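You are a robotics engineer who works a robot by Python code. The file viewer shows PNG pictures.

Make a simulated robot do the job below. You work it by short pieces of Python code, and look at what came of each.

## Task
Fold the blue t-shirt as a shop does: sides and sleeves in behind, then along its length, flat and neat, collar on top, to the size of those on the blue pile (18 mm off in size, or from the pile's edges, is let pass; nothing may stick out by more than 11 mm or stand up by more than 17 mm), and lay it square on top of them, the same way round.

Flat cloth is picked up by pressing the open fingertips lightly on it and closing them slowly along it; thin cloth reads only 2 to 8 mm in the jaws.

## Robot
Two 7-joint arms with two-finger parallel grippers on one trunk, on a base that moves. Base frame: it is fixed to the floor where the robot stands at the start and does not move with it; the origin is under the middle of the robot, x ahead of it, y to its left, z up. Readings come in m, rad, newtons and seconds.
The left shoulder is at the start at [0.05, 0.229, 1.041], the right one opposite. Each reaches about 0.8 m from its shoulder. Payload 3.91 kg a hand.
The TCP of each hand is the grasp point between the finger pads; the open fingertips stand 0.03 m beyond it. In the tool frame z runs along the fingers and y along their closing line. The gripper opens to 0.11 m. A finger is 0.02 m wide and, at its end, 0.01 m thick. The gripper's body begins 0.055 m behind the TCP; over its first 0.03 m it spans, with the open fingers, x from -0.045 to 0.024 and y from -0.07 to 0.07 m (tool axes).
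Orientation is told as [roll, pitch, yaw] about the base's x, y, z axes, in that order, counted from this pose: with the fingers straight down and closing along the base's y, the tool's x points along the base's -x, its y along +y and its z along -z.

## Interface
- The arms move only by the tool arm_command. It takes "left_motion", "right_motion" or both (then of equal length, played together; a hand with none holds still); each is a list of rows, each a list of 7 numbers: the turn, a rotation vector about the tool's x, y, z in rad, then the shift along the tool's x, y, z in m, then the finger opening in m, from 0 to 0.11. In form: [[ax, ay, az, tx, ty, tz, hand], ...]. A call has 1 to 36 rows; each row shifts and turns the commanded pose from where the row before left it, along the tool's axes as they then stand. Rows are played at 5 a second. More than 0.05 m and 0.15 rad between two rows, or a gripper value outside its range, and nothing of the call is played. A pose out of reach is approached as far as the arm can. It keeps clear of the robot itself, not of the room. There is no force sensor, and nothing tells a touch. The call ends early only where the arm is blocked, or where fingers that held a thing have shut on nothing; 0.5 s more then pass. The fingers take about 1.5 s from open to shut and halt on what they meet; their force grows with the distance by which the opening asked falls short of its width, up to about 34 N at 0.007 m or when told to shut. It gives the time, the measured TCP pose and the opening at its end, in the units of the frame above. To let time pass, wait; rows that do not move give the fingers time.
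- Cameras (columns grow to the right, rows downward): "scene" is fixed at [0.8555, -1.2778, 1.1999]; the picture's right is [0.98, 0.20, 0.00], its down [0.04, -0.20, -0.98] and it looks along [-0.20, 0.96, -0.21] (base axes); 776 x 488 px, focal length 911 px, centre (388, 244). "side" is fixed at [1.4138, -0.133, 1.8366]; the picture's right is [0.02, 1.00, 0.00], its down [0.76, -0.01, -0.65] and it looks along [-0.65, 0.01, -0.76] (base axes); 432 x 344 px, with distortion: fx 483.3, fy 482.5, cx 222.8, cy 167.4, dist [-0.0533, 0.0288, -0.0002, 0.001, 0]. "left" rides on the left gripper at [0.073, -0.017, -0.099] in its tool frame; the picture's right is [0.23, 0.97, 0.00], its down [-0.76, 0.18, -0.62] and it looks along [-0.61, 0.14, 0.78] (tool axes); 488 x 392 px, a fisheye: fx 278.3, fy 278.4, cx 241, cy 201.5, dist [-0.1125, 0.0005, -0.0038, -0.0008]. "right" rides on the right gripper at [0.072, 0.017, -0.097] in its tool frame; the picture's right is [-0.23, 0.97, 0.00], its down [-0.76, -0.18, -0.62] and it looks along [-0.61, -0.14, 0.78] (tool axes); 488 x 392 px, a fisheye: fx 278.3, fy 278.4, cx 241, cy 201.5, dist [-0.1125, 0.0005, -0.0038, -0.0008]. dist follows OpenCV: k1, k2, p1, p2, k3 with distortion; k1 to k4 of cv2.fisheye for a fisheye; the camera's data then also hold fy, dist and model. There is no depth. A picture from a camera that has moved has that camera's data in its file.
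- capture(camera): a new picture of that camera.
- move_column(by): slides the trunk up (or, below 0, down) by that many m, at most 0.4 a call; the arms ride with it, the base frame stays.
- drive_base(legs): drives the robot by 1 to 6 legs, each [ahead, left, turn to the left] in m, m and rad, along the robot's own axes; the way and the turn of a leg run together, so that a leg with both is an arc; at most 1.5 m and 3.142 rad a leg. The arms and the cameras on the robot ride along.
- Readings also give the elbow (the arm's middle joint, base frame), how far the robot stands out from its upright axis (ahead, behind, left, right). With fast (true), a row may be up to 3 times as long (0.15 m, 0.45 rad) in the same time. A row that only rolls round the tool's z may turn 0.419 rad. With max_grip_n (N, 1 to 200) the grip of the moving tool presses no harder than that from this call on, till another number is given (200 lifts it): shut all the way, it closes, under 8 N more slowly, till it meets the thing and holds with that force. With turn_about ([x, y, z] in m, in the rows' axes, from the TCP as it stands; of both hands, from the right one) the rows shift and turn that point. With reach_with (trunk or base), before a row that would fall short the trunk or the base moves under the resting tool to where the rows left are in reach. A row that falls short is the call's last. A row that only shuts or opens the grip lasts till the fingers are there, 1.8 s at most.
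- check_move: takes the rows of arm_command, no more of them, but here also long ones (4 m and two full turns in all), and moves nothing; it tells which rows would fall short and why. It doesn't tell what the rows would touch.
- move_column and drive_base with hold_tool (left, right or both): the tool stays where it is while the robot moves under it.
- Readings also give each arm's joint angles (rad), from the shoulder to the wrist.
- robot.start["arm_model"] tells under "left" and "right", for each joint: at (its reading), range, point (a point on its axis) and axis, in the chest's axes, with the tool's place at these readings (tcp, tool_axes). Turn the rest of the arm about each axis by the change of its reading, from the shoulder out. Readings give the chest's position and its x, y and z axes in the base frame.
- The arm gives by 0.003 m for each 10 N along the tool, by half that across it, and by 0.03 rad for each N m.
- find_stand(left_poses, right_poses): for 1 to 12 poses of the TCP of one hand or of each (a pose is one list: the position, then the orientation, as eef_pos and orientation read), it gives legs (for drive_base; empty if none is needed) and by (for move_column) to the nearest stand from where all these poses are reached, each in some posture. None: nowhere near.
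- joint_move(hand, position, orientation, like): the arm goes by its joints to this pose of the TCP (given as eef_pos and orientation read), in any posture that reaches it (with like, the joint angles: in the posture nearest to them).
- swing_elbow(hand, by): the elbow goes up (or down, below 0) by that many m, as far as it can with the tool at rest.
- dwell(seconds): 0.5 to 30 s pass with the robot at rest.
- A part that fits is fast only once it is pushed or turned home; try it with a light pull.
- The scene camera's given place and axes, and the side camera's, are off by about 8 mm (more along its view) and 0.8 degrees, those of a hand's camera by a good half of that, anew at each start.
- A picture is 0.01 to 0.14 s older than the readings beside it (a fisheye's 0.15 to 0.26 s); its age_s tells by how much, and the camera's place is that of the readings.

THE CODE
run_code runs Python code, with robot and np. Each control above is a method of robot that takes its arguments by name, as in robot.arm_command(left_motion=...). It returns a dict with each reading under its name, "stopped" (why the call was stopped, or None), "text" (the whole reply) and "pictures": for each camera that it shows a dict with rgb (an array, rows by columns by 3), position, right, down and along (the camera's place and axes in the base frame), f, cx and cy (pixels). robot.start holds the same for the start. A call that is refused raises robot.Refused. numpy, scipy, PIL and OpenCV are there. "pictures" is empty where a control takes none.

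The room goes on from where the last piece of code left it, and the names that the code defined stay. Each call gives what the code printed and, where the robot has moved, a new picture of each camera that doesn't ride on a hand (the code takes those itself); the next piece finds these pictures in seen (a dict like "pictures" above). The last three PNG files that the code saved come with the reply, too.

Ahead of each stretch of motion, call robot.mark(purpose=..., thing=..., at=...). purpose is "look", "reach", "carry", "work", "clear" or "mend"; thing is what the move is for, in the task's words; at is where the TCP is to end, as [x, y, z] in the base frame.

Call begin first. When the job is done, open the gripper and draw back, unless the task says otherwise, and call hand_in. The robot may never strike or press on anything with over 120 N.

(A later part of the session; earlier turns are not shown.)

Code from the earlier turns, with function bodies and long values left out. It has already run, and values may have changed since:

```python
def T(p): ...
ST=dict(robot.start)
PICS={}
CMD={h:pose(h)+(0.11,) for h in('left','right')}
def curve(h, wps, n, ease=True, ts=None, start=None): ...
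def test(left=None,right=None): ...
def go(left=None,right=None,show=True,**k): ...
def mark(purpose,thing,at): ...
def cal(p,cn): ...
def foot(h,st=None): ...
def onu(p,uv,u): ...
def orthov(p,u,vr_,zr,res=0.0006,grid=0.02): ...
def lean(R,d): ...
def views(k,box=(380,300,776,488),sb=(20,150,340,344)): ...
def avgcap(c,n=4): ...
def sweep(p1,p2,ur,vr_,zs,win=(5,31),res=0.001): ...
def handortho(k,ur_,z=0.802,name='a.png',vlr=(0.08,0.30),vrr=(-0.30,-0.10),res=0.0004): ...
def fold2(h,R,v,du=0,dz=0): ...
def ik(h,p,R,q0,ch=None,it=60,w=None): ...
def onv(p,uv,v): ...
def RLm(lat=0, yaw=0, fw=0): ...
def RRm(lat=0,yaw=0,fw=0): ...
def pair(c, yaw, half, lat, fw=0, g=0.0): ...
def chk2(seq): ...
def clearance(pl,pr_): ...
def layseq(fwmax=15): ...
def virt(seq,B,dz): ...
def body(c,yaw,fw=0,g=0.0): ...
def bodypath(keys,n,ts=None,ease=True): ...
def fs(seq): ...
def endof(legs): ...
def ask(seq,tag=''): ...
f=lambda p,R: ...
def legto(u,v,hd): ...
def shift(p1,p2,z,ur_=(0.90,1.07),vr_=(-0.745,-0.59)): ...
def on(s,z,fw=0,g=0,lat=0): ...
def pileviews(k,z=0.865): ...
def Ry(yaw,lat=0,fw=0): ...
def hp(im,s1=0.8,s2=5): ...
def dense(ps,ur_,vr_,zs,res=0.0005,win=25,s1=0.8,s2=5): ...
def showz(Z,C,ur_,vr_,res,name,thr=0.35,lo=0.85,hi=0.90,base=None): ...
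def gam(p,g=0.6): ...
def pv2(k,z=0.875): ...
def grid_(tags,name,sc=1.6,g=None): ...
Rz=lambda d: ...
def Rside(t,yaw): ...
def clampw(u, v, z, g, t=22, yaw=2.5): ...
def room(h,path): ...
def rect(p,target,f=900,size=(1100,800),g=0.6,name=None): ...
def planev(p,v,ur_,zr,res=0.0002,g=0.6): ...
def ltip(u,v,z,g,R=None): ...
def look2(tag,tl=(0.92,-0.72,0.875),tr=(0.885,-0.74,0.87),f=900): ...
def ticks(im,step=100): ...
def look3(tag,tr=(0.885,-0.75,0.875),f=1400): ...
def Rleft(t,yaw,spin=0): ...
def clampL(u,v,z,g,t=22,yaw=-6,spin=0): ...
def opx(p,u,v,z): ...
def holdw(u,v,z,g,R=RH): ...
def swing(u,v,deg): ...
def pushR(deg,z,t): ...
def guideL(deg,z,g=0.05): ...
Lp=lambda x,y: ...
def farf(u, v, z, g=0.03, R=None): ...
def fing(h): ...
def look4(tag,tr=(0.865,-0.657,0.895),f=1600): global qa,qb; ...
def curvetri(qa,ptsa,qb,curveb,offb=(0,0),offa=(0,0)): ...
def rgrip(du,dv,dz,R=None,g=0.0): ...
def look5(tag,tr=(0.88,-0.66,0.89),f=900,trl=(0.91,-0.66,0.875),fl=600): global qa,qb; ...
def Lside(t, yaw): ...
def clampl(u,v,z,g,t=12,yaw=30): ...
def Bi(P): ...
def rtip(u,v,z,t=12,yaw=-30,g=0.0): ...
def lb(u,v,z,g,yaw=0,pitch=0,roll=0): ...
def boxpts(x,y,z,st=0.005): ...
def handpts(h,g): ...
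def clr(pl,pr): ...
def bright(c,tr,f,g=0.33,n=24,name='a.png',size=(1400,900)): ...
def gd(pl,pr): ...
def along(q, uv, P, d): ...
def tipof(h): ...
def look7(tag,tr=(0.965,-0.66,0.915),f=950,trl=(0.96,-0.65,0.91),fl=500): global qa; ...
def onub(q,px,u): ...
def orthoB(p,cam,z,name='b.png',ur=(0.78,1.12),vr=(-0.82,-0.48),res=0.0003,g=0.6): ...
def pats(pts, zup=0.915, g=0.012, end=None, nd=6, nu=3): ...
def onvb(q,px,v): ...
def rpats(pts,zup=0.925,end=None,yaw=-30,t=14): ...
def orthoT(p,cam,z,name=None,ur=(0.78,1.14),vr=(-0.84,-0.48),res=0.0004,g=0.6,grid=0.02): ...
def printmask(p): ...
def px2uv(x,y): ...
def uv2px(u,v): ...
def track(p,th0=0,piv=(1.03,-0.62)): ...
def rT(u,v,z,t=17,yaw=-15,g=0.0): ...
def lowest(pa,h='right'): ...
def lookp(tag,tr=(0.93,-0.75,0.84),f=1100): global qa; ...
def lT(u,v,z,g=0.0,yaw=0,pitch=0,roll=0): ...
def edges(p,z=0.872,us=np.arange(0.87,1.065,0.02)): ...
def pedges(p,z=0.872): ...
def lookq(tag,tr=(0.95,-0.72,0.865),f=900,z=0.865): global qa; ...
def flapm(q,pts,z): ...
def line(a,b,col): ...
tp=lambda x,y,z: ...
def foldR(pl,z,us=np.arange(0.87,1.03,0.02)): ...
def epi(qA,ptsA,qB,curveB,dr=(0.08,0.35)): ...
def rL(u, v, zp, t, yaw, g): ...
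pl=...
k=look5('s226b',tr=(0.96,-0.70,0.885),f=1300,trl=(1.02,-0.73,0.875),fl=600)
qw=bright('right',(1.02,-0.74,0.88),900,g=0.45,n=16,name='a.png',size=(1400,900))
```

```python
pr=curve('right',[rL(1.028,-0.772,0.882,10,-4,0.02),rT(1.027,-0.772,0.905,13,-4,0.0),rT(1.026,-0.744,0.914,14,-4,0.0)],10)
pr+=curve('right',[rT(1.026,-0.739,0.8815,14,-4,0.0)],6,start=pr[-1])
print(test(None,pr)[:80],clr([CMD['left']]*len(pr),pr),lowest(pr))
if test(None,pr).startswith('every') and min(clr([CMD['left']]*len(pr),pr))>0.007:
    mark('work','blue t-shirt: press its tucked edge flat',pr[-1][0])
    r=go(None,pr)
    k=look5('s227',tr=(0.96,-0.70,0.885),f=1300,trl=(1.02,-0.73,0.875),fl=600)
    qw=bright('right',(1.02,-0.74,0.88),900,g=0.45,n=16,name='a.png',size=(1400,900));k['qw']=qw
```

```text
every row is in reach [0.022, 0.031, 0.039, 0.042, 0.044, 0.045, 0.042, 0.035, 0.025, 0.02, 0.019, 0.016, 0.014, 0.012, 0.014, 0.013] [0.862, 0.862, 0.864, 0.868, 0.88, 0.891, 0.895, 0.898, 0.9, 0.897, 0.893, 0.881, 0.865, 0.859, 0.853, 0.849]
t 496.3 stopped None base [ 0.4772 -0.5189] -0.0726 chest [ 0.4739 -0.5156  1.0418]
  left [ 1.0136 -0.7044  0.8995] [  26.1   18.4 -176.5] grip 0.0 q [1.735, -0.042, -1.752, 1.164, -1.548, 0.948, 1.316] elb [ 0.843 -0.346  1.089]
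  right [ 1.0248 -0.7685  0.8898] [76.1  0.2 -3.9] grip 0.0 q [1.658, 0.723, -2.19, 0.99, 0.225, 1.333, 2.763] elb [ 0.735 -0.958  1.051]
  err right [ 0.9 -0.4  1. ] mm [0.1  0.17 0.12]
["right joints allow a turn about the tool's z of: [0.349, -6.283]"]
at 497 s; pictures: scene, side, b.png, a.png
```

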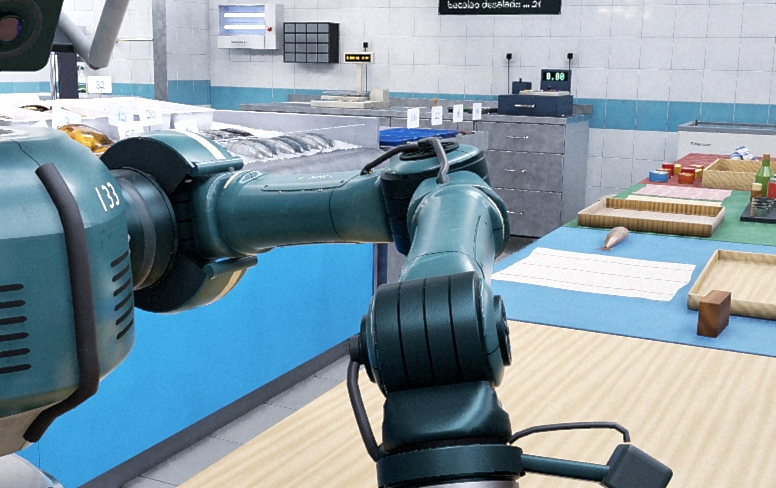

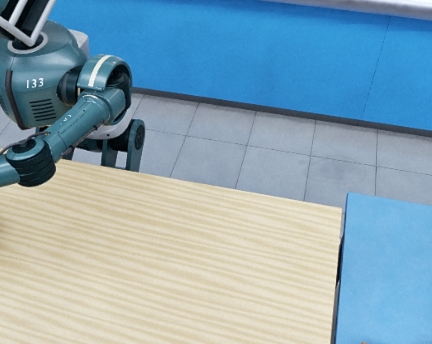

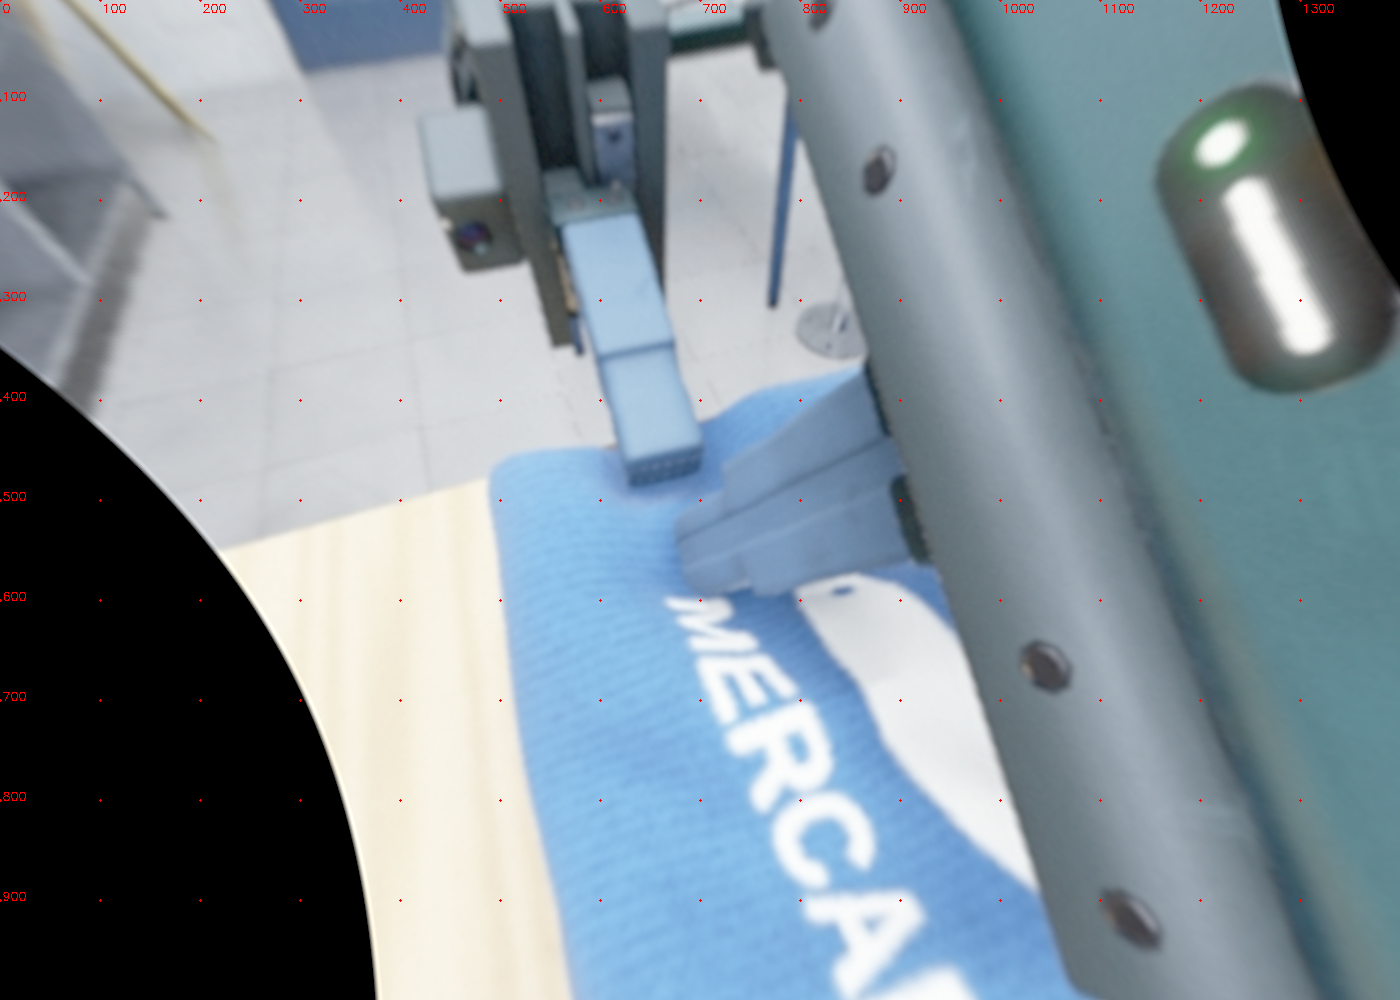

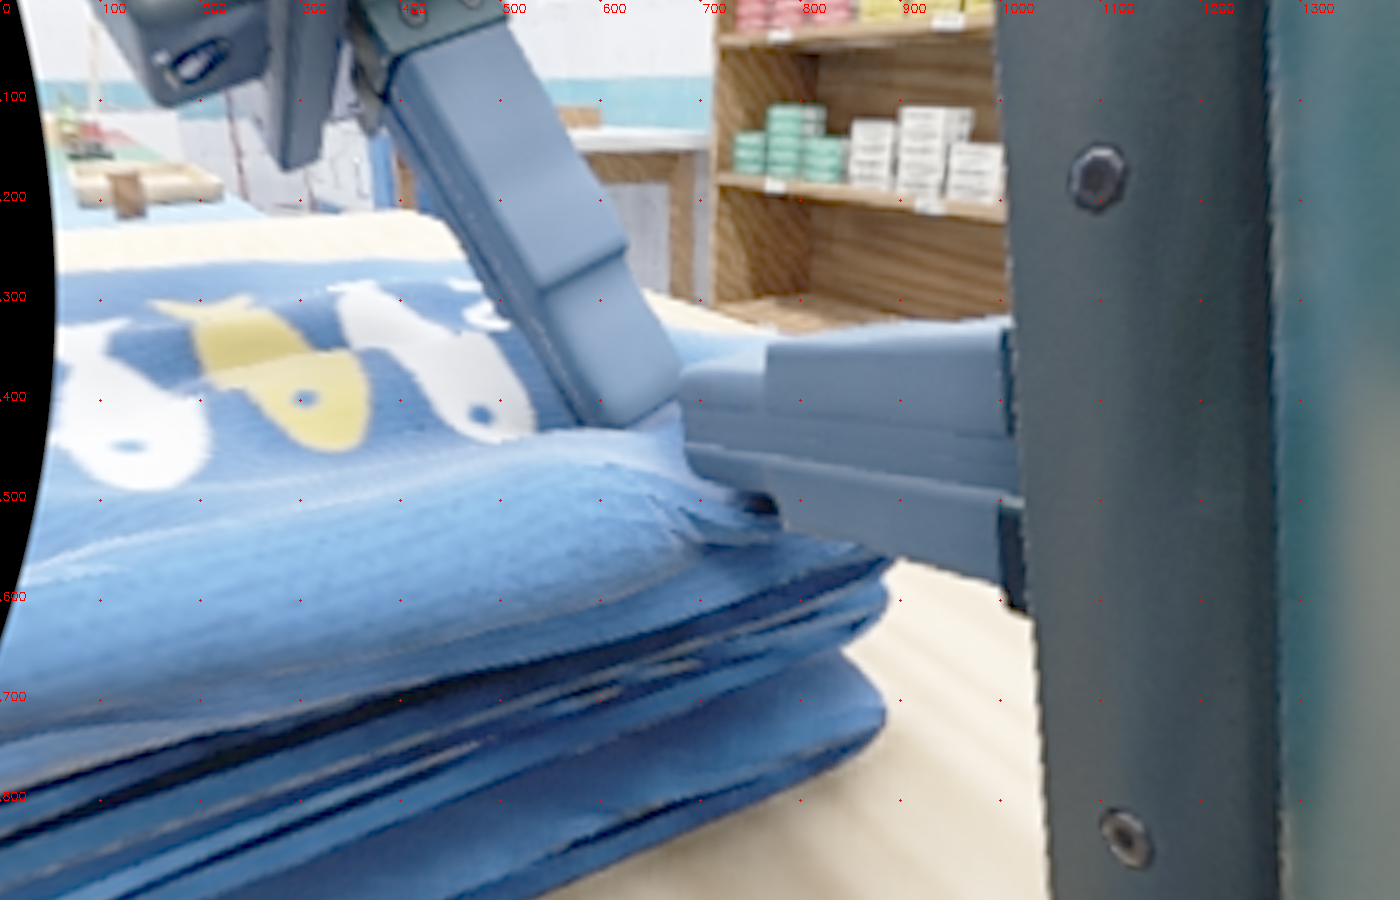

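```python
pr=curve('right',[rT(1.026,-0.739,0.8785,14,-4,0.0)],2,ease=False)
pr+=curve('right',[rT(1.022,-0.742,0.905,14,-4,0.0),rT(0.992,-0.744,0.908,14,-4,0.0),rT(0.99,-0.738,0.879,14,-4,0.0)],10,start=pr[-1])
print(test(None,pr)[:80],clr([CMD['left']]*len(pr),pr),lowest(pr))
pr2=curve('right',[rT(0.99,-0.741,0.905,14,-4,0.0),rT(1.0,-0.79,0.90,11,-8,0.0),rT(1.01,-0.83,0.87,6,-12,0.0)],14,start=pr[-1])
pl2=curve('left',[lT(1.018,-0.714,0.915,0,-5,20,-25),lT(0.93,-0.665,1.05,0.0,0,13,0)],14)
print(clr(pl2,pr2),lowest(pr2))
if test(None,pr).startswith('every') and min(clr([CMD['left']]*len(pr),pr))>0.007:
    r=go(None,pr)
    t=test(pl2,pr2);print(t[:200])
    if t.startswith('every') and min(clr(pl2,pr2))>0.007:
        mark('clear','blue t-shirt',pl2[-1][0])
        r=go(pl2,pr2)
        k=look5('s228',tr=(0.96,-0.70,0.885),f=1300,trl=(0.95,-0.66,0.875),fl=600)
        qw=bright('right',(1.0,-0.72,0.87),1100,g=0.45,n=16,name='a.png',size=(1400,900));k['qw']=qw
        c1=orthoT(k['left'],'left',0.875,name='c.png',ur=(0.80,1.10),vr=(-0.82,-0.52),res=0.00027,grid=0.01,g=0.7)
        E=pedges(k['left'],0.875)
```

```text
every row is in reach [0.012, 0.012, 0.014, 0.012, 0.015, 0.017, 0.018, 0.02, 0.019, 0.015, 0.012, 0.014] [0.848, 0.846, 0.852, 0.863, 0.881, 0.883, 0.89, 0.891, 0.889, 0.874, 0.853, 0.847]
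[0.015, 0.017, 0.017, 0.024, 0.042, 0.063, 0.086, 0.109, 0.132, 0.157, 0.183, 0.209, 0.228, 0.238] [0.852, 0.862, 0.871, 0.887, 0.89, 0.889, 0.887, 0.885, 0.882, 0.876, 0.876, 0.869, 0.863, 0.86]
t 499.8 stopped None base [ 0.4772 -0.5189] -0.0726 chest [ 0.4739 -0.5155  1.0418]
  left [ 1.0134 -0.7043  0.8996] [  26.1   18.4 -176.5] grip 0.0 q [1.735, -0.042, -1.752, 1.164, -1.548, 0.948, 1.316] elb [ 0.843 -0.346  1.089]
  right [ 0.9891 -0.7664  0.8869] [76.1  0.2 -3.9] grip 0.0 q [1.703, 0.848, -2.197, 1.216, 0.178, 1.23, 2.744] elb [ 0.707 -0.985  1.059]
  err right [1.2 0.6 0.6] mm [0.1  0.17 0.12]
["right joints allow a turn about the tool's z of: [0.349, -6.283]"]
every row is in reach
t 503.1 stopped None base [ 0.4772 -0.5189] -0.0726 chest [ 0.474  -0.5156  1.0416]
  left [ 0.9245 -0.6657  1.0783] [  -0.3   13.1 -179.9] grip 0.0 q [2.136, -0.187, -1.609, 1.011, -1.244, 1.682, 1.279] elb [ 0.789 -0.387  1.202]
  right [ 1.0049 -0.8584  0.8743] [ 83.9   0.  -11.7] grip 0.0 q [1.543, 0.873, -2.15, 0.906, 0.323, 1.456, 2.676] elb [ 0.7   -0.99   1.025]
  err left [ 1.3 -0.7 -0.9] mm [ 0.28 -0.12  0.17]
  err right [1.1 0.8 1.2] mm [-0.12  0.02  0.33]
["left joints allow a turn about the tool's z of: [4.189, -1.745]", "right joints allow a turn about the tool's z of: [0.349, -6.109]"]
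u     [0.87 0.89 0.91 0.93 0.95 0.97 0.99 1.01 1.03 1.05]
left  [-553. -552. -552. -552. -551. -550. -550. -550. -551. -550.]
right [-752. -754. -756. -756. -757. -758. -759. -759. -759. -759.]
width [199. 202. 204. 204. 206. 208. 209. 209. 208. 209.]
at 503 s; pictures: scene, side, b.png, a.png, c.png
```

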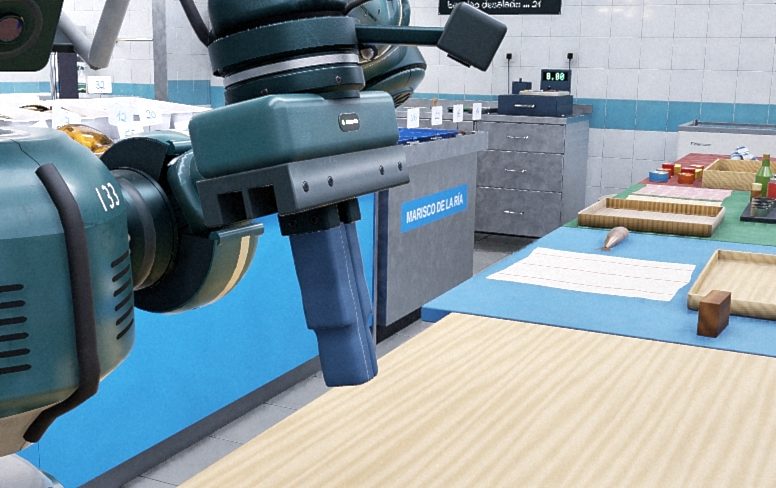

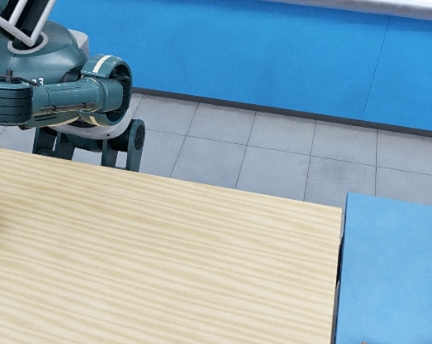

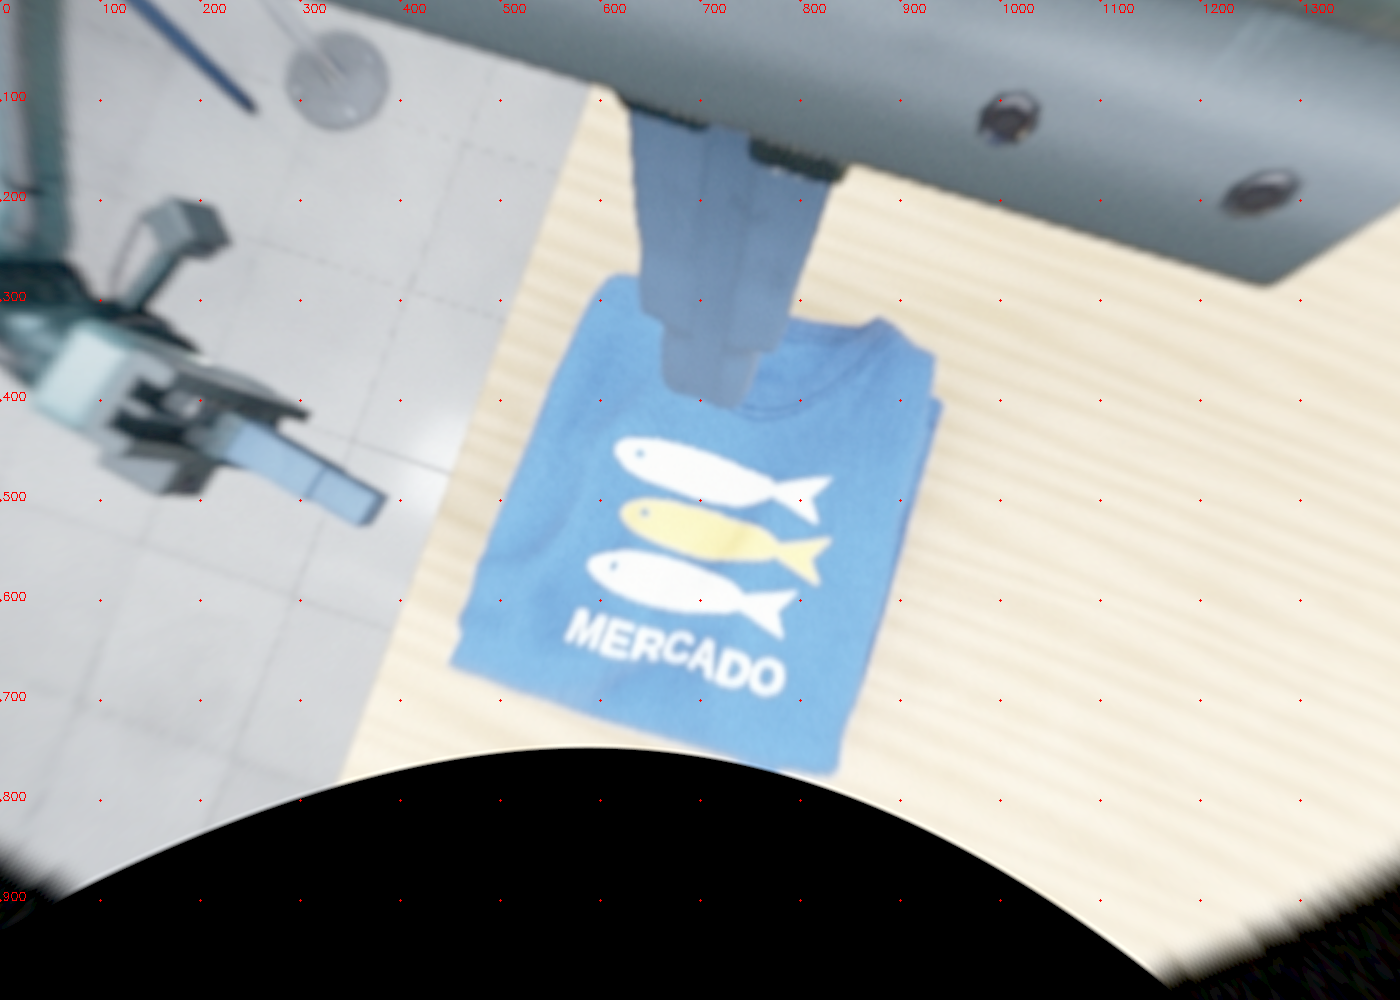

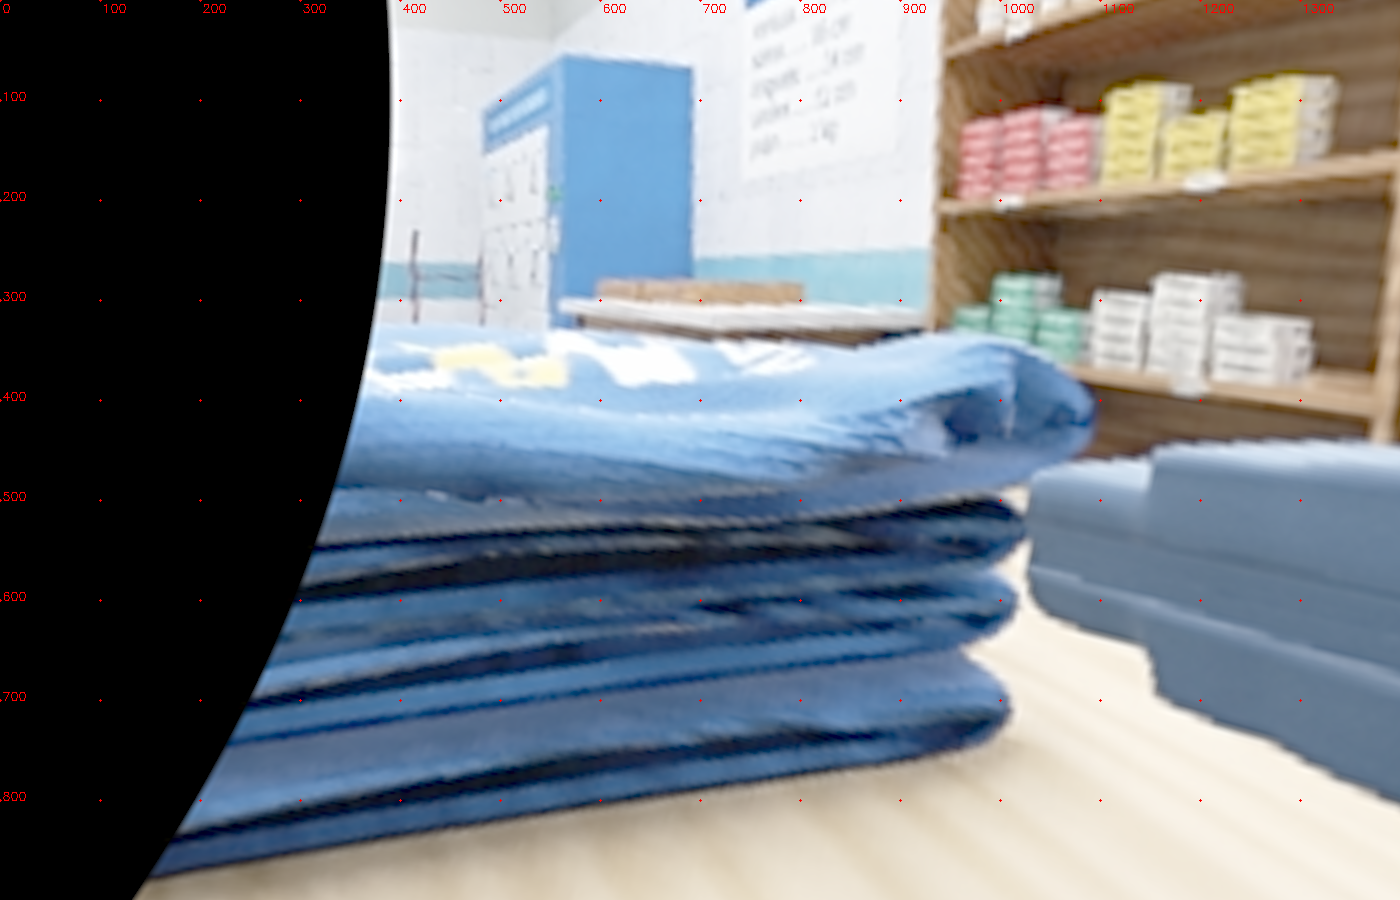

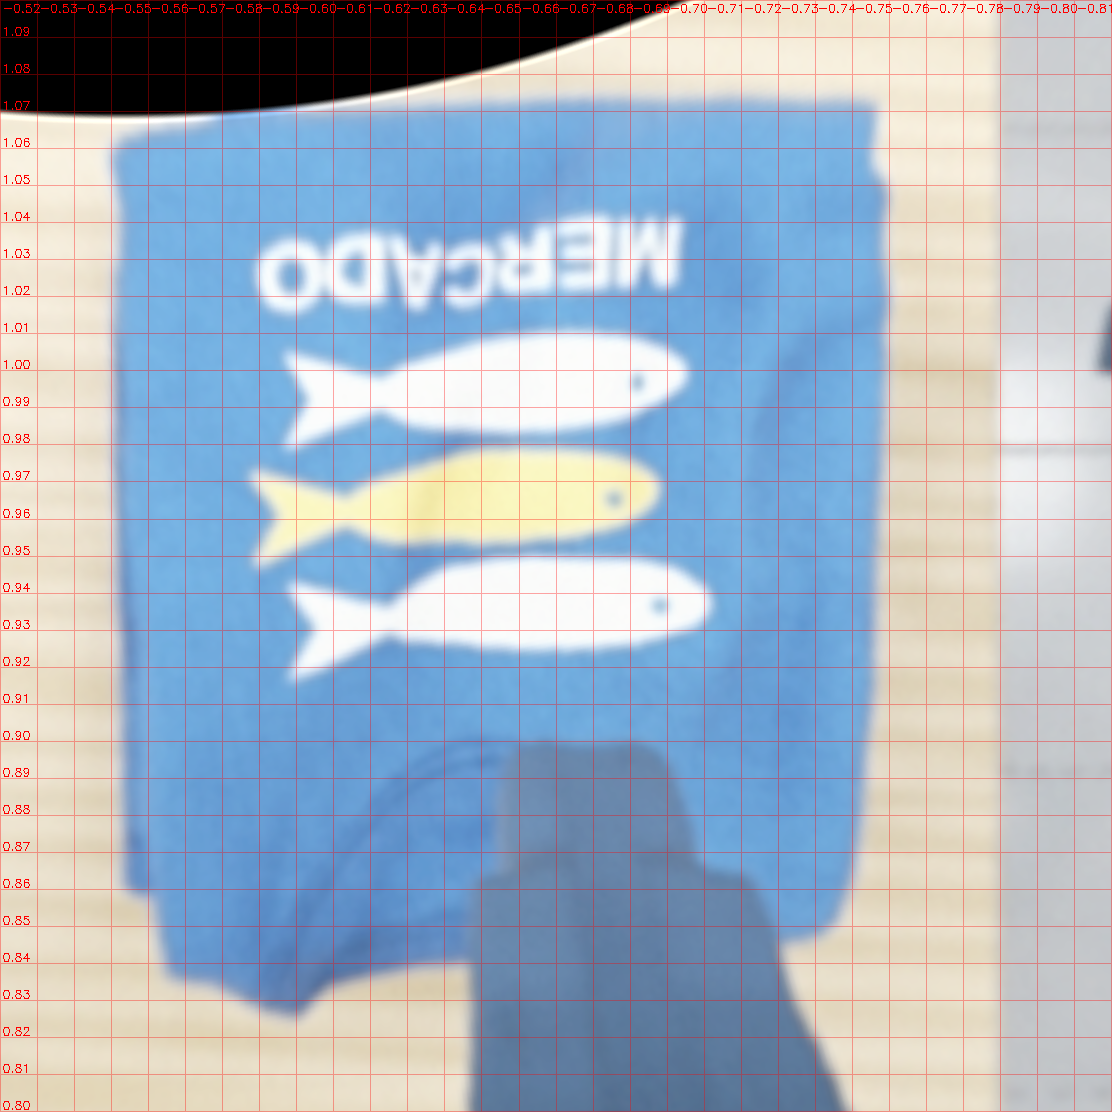

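```python
print('rightcam',T(qw['position']).round(3),'leftcam',T(cal(k['left'],'left')['position']).round(3))
qz=bright('right',(1.0,-0.68,0.885),2200,g=0.6,n=24,name='a.png',size=(1600,600));k['qz']=qz
for px in [(400,325),(480,326),(570,333),(700,338),(850,343),(900,338),(960,335),(1000,340),(1095,410),(1028,535),(1018,605),(1012,712)]:
    print(px,[onv(qw,px,v).round(3).ravel().tolist() for v in (-0.58,-0.66,-0.72,-0.75)])
for nm,px in dict(eye3=(640,365),eye2=(535,370)).items(): pass
def pf(p): return np.array([p[0]-0.03*(p[1]+0.65),p[1]+0.03*(p[0]-0.9)])
def planpt(x,y,z,z0=0.875,res=0.00027):
    c=T(cal(k['left'],'left')['position']);P=np.array([1.10-y*res,-0.52-x*res,z0]);return c+(P-c)*(c[2]-z)/(c[2]-z0)
for nm,(x,y,z) in dict(neckL=(298,1015,0.868),shoulderL=(170,975,0.868),hemL=(126,888,0.862),leftmid=(113,420,0.862),farL=(110,150,0.872),farmid=(640,100,0.875),farR=(875,103,0.875),right104=(887,200,0.878),right99=(885,400,0.872),right91=(873,690,0.872)).items():
    p=planpt(x,y,z);print(nm,p.round(4),'pile frame',pf(p).round(4))
print('pile: near 0.841 far 1.078 left -0.553 right -0.7465')
```

```text
rightcam [ 0.907 -0.941  0.907] leftcam [ 0.971 -0.653  1.19 ]
(400, 325) [[0.955, -0.58, 0.893], [0.945, -0.66, 0.896], [0.937, -0.72, 0.898], [0.933, -0.75, 0.9]]
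(480, 326) [[0.981, -0.58, 0.892], [0.964, -0.66, 0.896], [0.952, -0.72, 0.898], [0.946, -0.75, 0.899]]
(570, 333) [[1.011, -0.58, 0.889], [0.988, -0.66, 0.893], [0.971, -0.72, 0.896], [0.962, -0.75, 0.898]]
(700, 338) [[1.059, -0.58, 0.887], [1.025, -0.66, 0.891], [1.0, -0.72, 0.895], [0.987, -0.75, 0.896]]
(850, 343) [[1.12, -0.58, 0.884], [1.073, -0.66, 0.889], [1.037, -0.72, 0.893], [1.02, -0.75, 0.895]]
(900, 338) [[1.142, -0.58, 0.885], [1.09, -0.66, 0.89], [1.051, -0.72, 0.894], [1.031, -0.75, 0.895]]
(960, 335) [[1.17, -0.58, 0.886], [1.111, -0.66, 0.89], [1.068, -0.72, 0.894], [1.046, -0.75, 0.896]]
(1000, 340) [[1.189, -0.58, 0.883], [1.126, -0.66, 0.889], [1.08, -0.72, 0.893], [1.056, -0.75, 0.894]]
(1095, 410) [[1.239, -0.58, 0.853], [1.166, -0.66, 0.865], [1.111, -0.72, 0.874], [1.083, -0.75, 0.878]]
(1028, 535) [[1.207, -0.58, 0.802], [1.141, -0.66, 0.825], [1.091, -0.72, 0.843], [1.066, -0.75, 0.851]]
(1018, 605) [[1.204, -0.58, 0.772], [1.138, -0.66, 0.802], [1.089, -0.72, 0.824], [1.064, -0.75, 0.836]]
(1012, 712) [[1.203, -0.58, 0.725], [1.138, -0.66, 0.765], [1.088, -0.72, 0.795], [1.064, -0.75, 0.811]]
neckL [ 0.8227 -0.5993  0.868 ] pile frame [ 0.8212 -0.6016]
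shoulderL [ 0.8338 -0.564   0.868 ] pile frame [ 0.8312 -0.566 ]
hemL [ 0.8557 -0.5499  0.862 ] pile frame [ 0.8527 -0.5513]
leftmid [ 0.9873 -0.5463  0.862 ] pile frame [ 0.9841 -0.5437]
farL [ 1.0603 -0.5487  0.872 ] pile frame [ 1.0573 -0.5439]
farmid [ 1.073  -0.6928  0.875 ] pile frame [ 1.0743 -0.6876]
farR [ 1.0722 -0.7563  0.875 ] pile frame [ 1.0754 -0.7511]
right104 [ 1.0453 -0.7585  0.878 ] pile frame [ 1.0485 -0.7541]
right99 [ 0.9922 -0.76    0.872 ] pile frame [ 0.9955 -0.7572]
right91 [ 0.9132 -0.7567  0.872 ] pile frame [ 0.9164 -0.7563]
pile: near 0.841 far 1.078 left -0.553 right -0.7465
at 503 s; pictures: a.png
```

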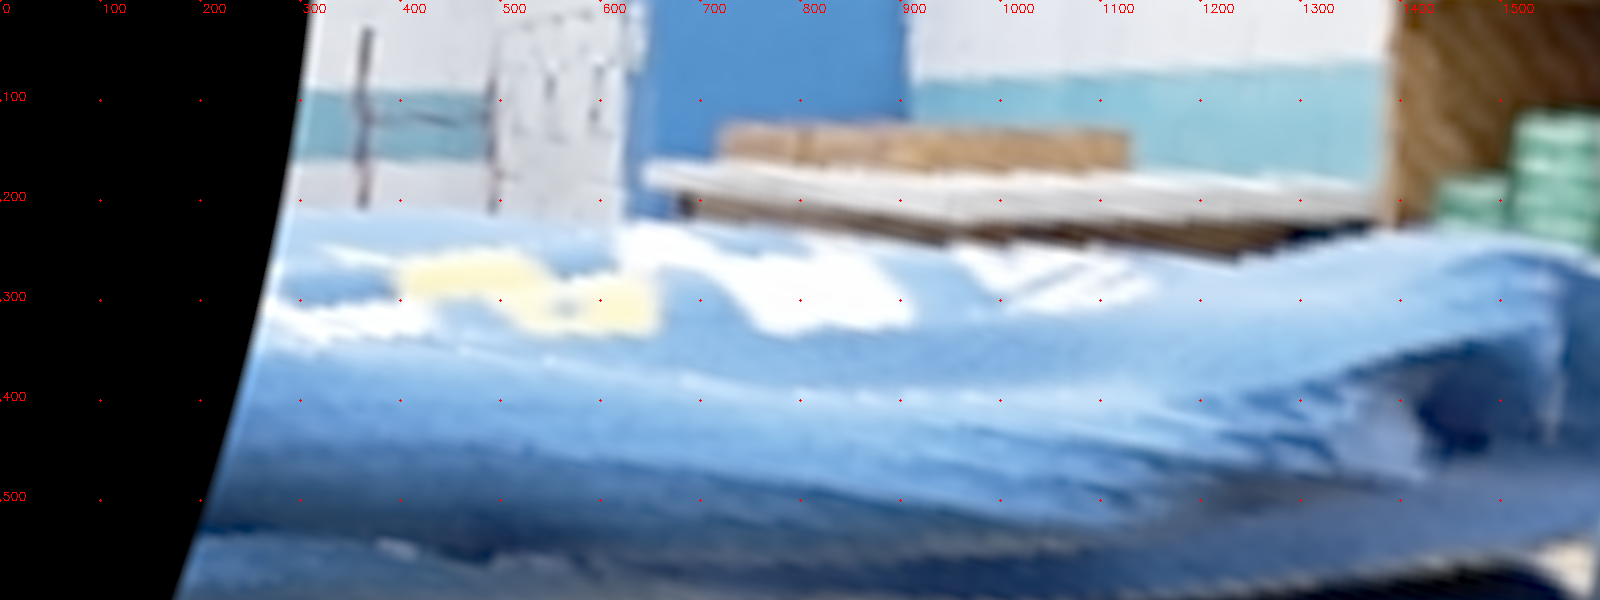

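```python
pl=curve('left',[lT(1.015,-0.60,0.94,0,0,12,0),lT(1.032,-0.588,0.90,0,0,12,0),lT(1.032,-0.588,0.870,0,0,12,0)],14)
print(test(pl,None)[:80])
mark('work','blue t-shirt: square its left side with the pile',pl[-1][0])
r=go(pl,None)
k=look5('s229',tr=(0.96,-0.70,0.885),f=1300,trl=(1.0,-0.58,0.87),fl=500)
qw=bright('right',(1.0,-0.66,0.88),1500,g=0.55,n=16,name='a.png',size=(1400,600));k['qw']=qw
c1=orthoT(k['left'],'left',0.864,name='c.png',ur=(0.80,1.10),vr=(-0.80,-0.50),res=0.00027,grid=0.01,g=0.7)
print(tipof('left'),T(cal(k['left'],'left')['position']))
```

```text
every row is in reach
t 506.2 stopped None base [ 0.4772 -0.5189] -0.0726 chest [ 0.4738 -0.5155  1.0417]
  left [ 1.0271 -0.5877  0.8991] [-1.00e-01  1.26e+01  1.80e+02] grip 0.0 q [1.806, 0.026, -1.812, 1.133, -1.459, 1.377, 1.166] elb [ 0.842 -0.325  1.11 ]
  right [ 1.0048 -0.8584  0.8745] [ 83.8   0.  -11.8] grip 0.0 q [1.543, 0.873, -2.15, 0.908, 0.323, 1.456, 2.676] elb [ 0.7   -0.99   1.025]
  err left [ 1.3  0.3 -0.2] mm [ 0.11 -0.61  0.01]
["left joints allow a turn about the tool's z of: [4.014, -1.92]"]
[ 1.03363054 -0.58760847  0.86982314] [ 1.07440353 -0.57466865  1.01035748]
at 506 s; pictures: scene, side, b.png, a.png, c.png
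```

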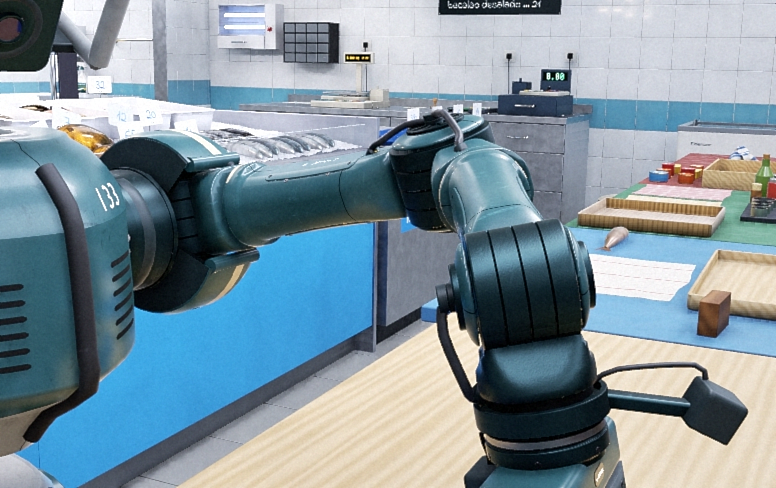

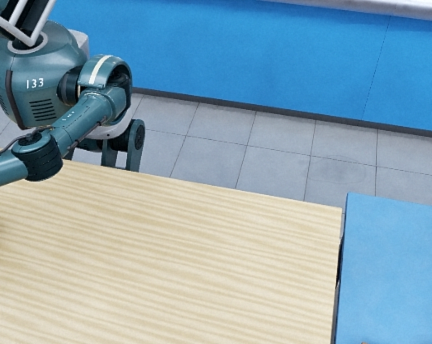

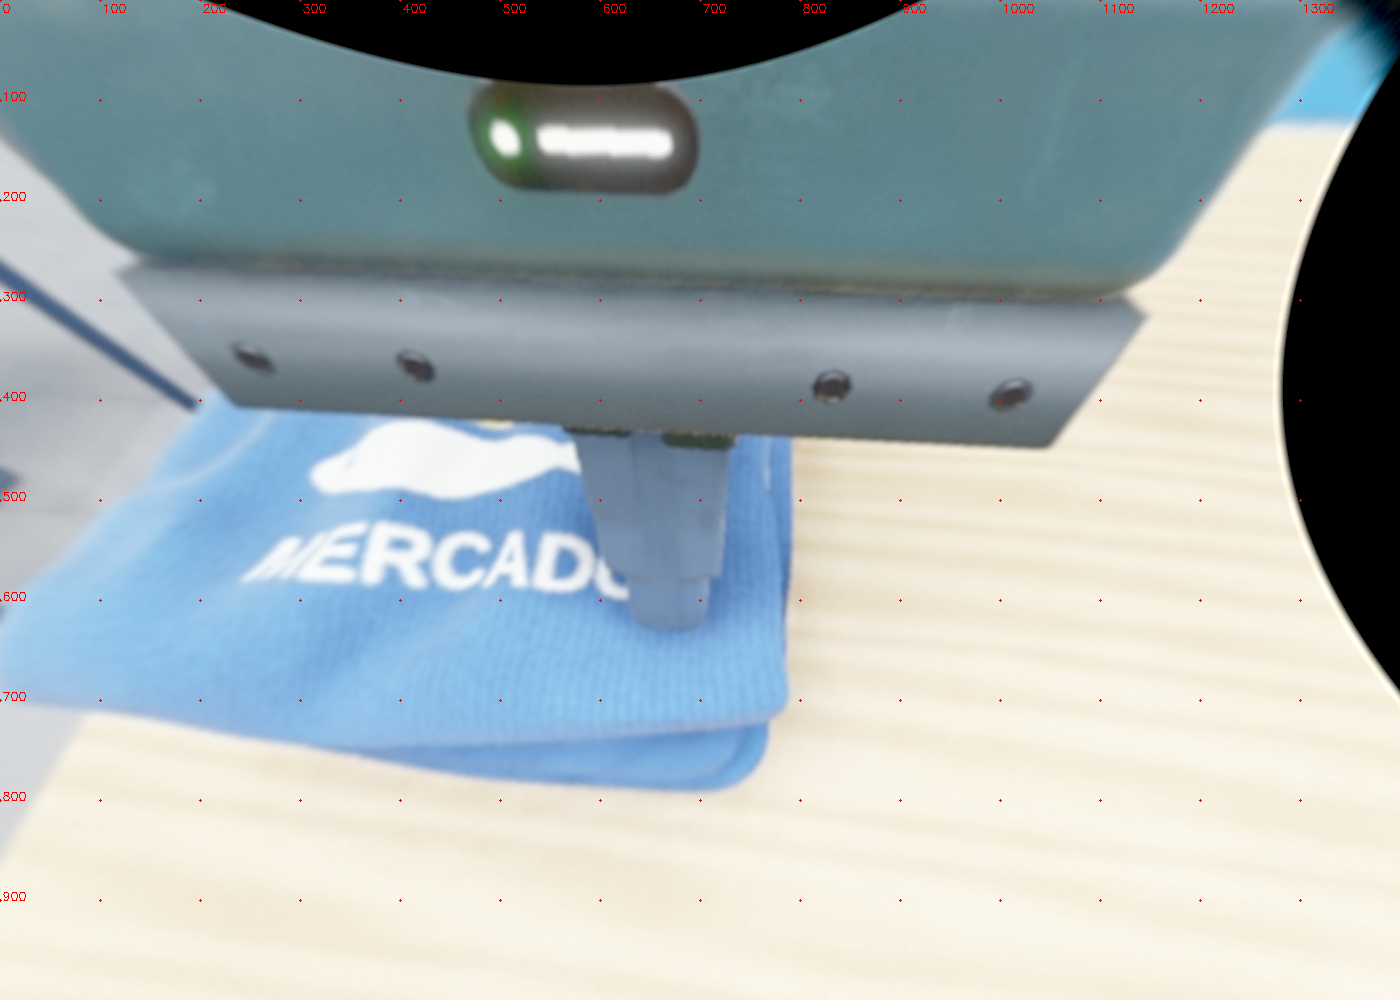

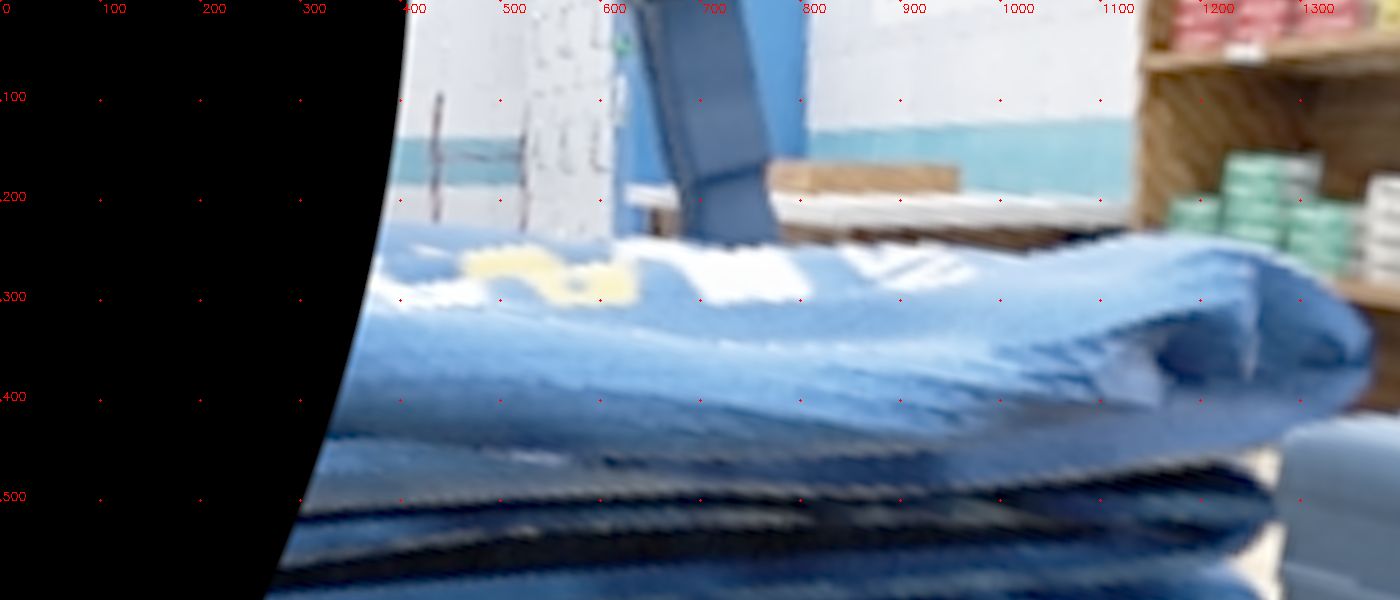

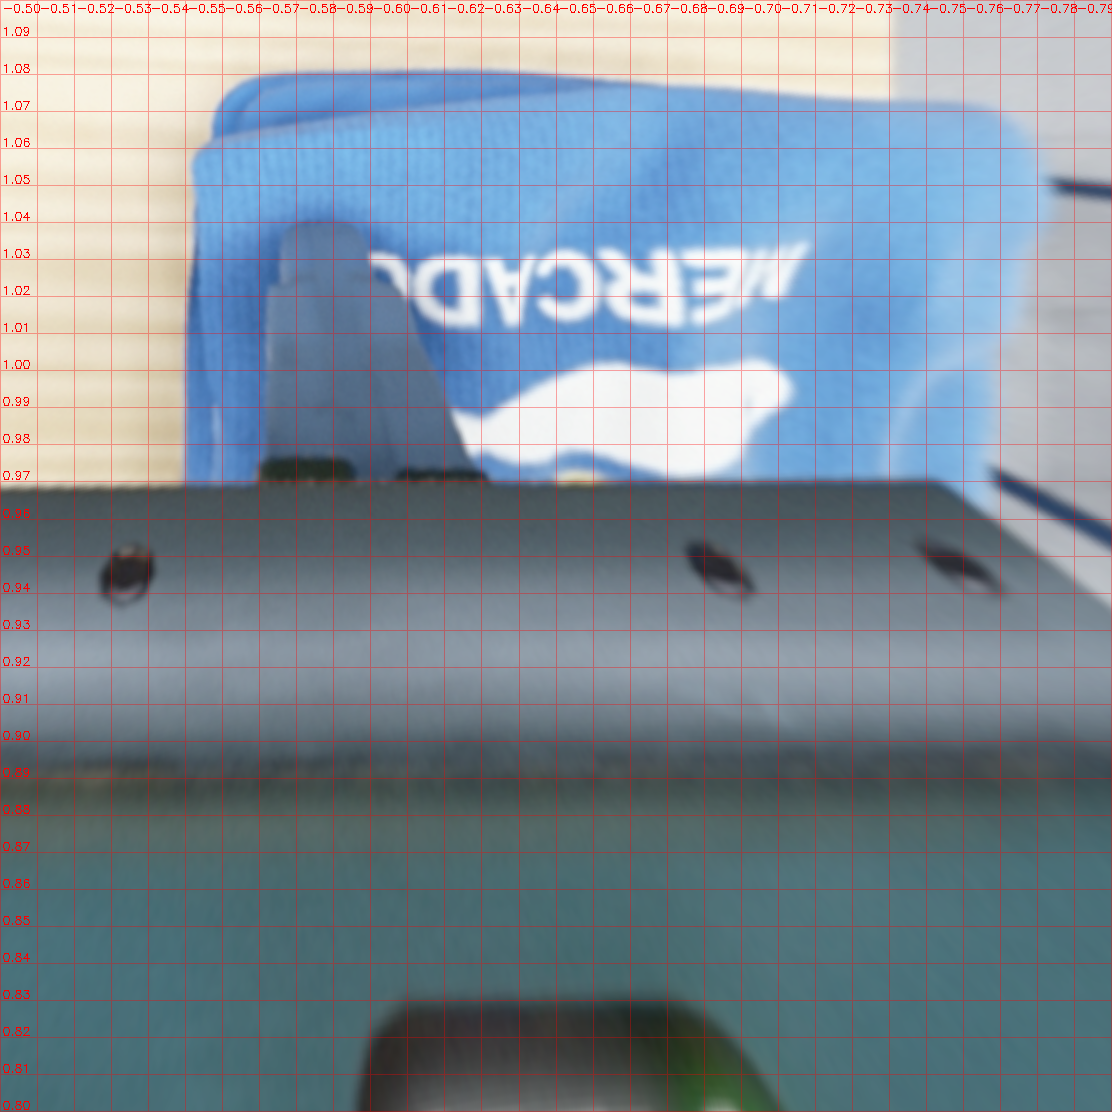

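```python
pl=curve('left',[lT(1.032,-0.588,0.8665,0,0,12,0)],2,ease=False)
pl+=curve('left',[lT(1.042,-0.5935,0.8665,0,0,12,0)],5,start=pl[-1])
print(test(pl,None)[:80])
r=go(pl,None)
k=look5('s230',tr=(0.96,-0.70,0.885),f=1300,trl=(1.0,-0.58,0.87),fl=500)
qw=bright('right',(1.0,-0.66,0.88),1500,g=0.55,n=16,name='a.png',size=(1400,600));k['qw']=qw
c1=orthoT(k['left'],'left',0.864,name='c.png',ur=(0.80,1.10),vr=(-0.80,-0.50),res=0.00027,grid=0.01,g=0.7)
print(tipof('left'),T(cal(k['left'],'left')['position']))
```

```text
every row is in reach
t 507.9 stopped None base [ 0.4772 -0.5189] -0.0726 chest [ 0.4735 -0.5154  1.0416]
  left [ 1.0366 -0.5931  0.897 ] [ -0.2  12.5 179.9] grip 0.0 q [1.791, -0.01, -1.812, 1.049, -1.457, 1.381, 1.122] elb [ 0.842 -0.337  1.104]
  right [ 1.0045 -0.8583  0.8748] [ 83.8   0.  -11.8] grip 0.0 q [1.543, 0.873, -2.15, 0.908, 0.323, 1.456, 2.676] elb [ 0.7   -0.99   1.025]
  err left [0.9 0.4 1.2] mm [ 0.17 -0.55 -0.03]
["left joints allow a turn about the tool's z of: [4.014, -1.92]"]
[ 1.04314059 -0.59299355  0.86771668] [ 1.08414855 -0.58053375  1.00815068]
at 509 s; pictures: scene, side, b.png, a.png, c.png
```

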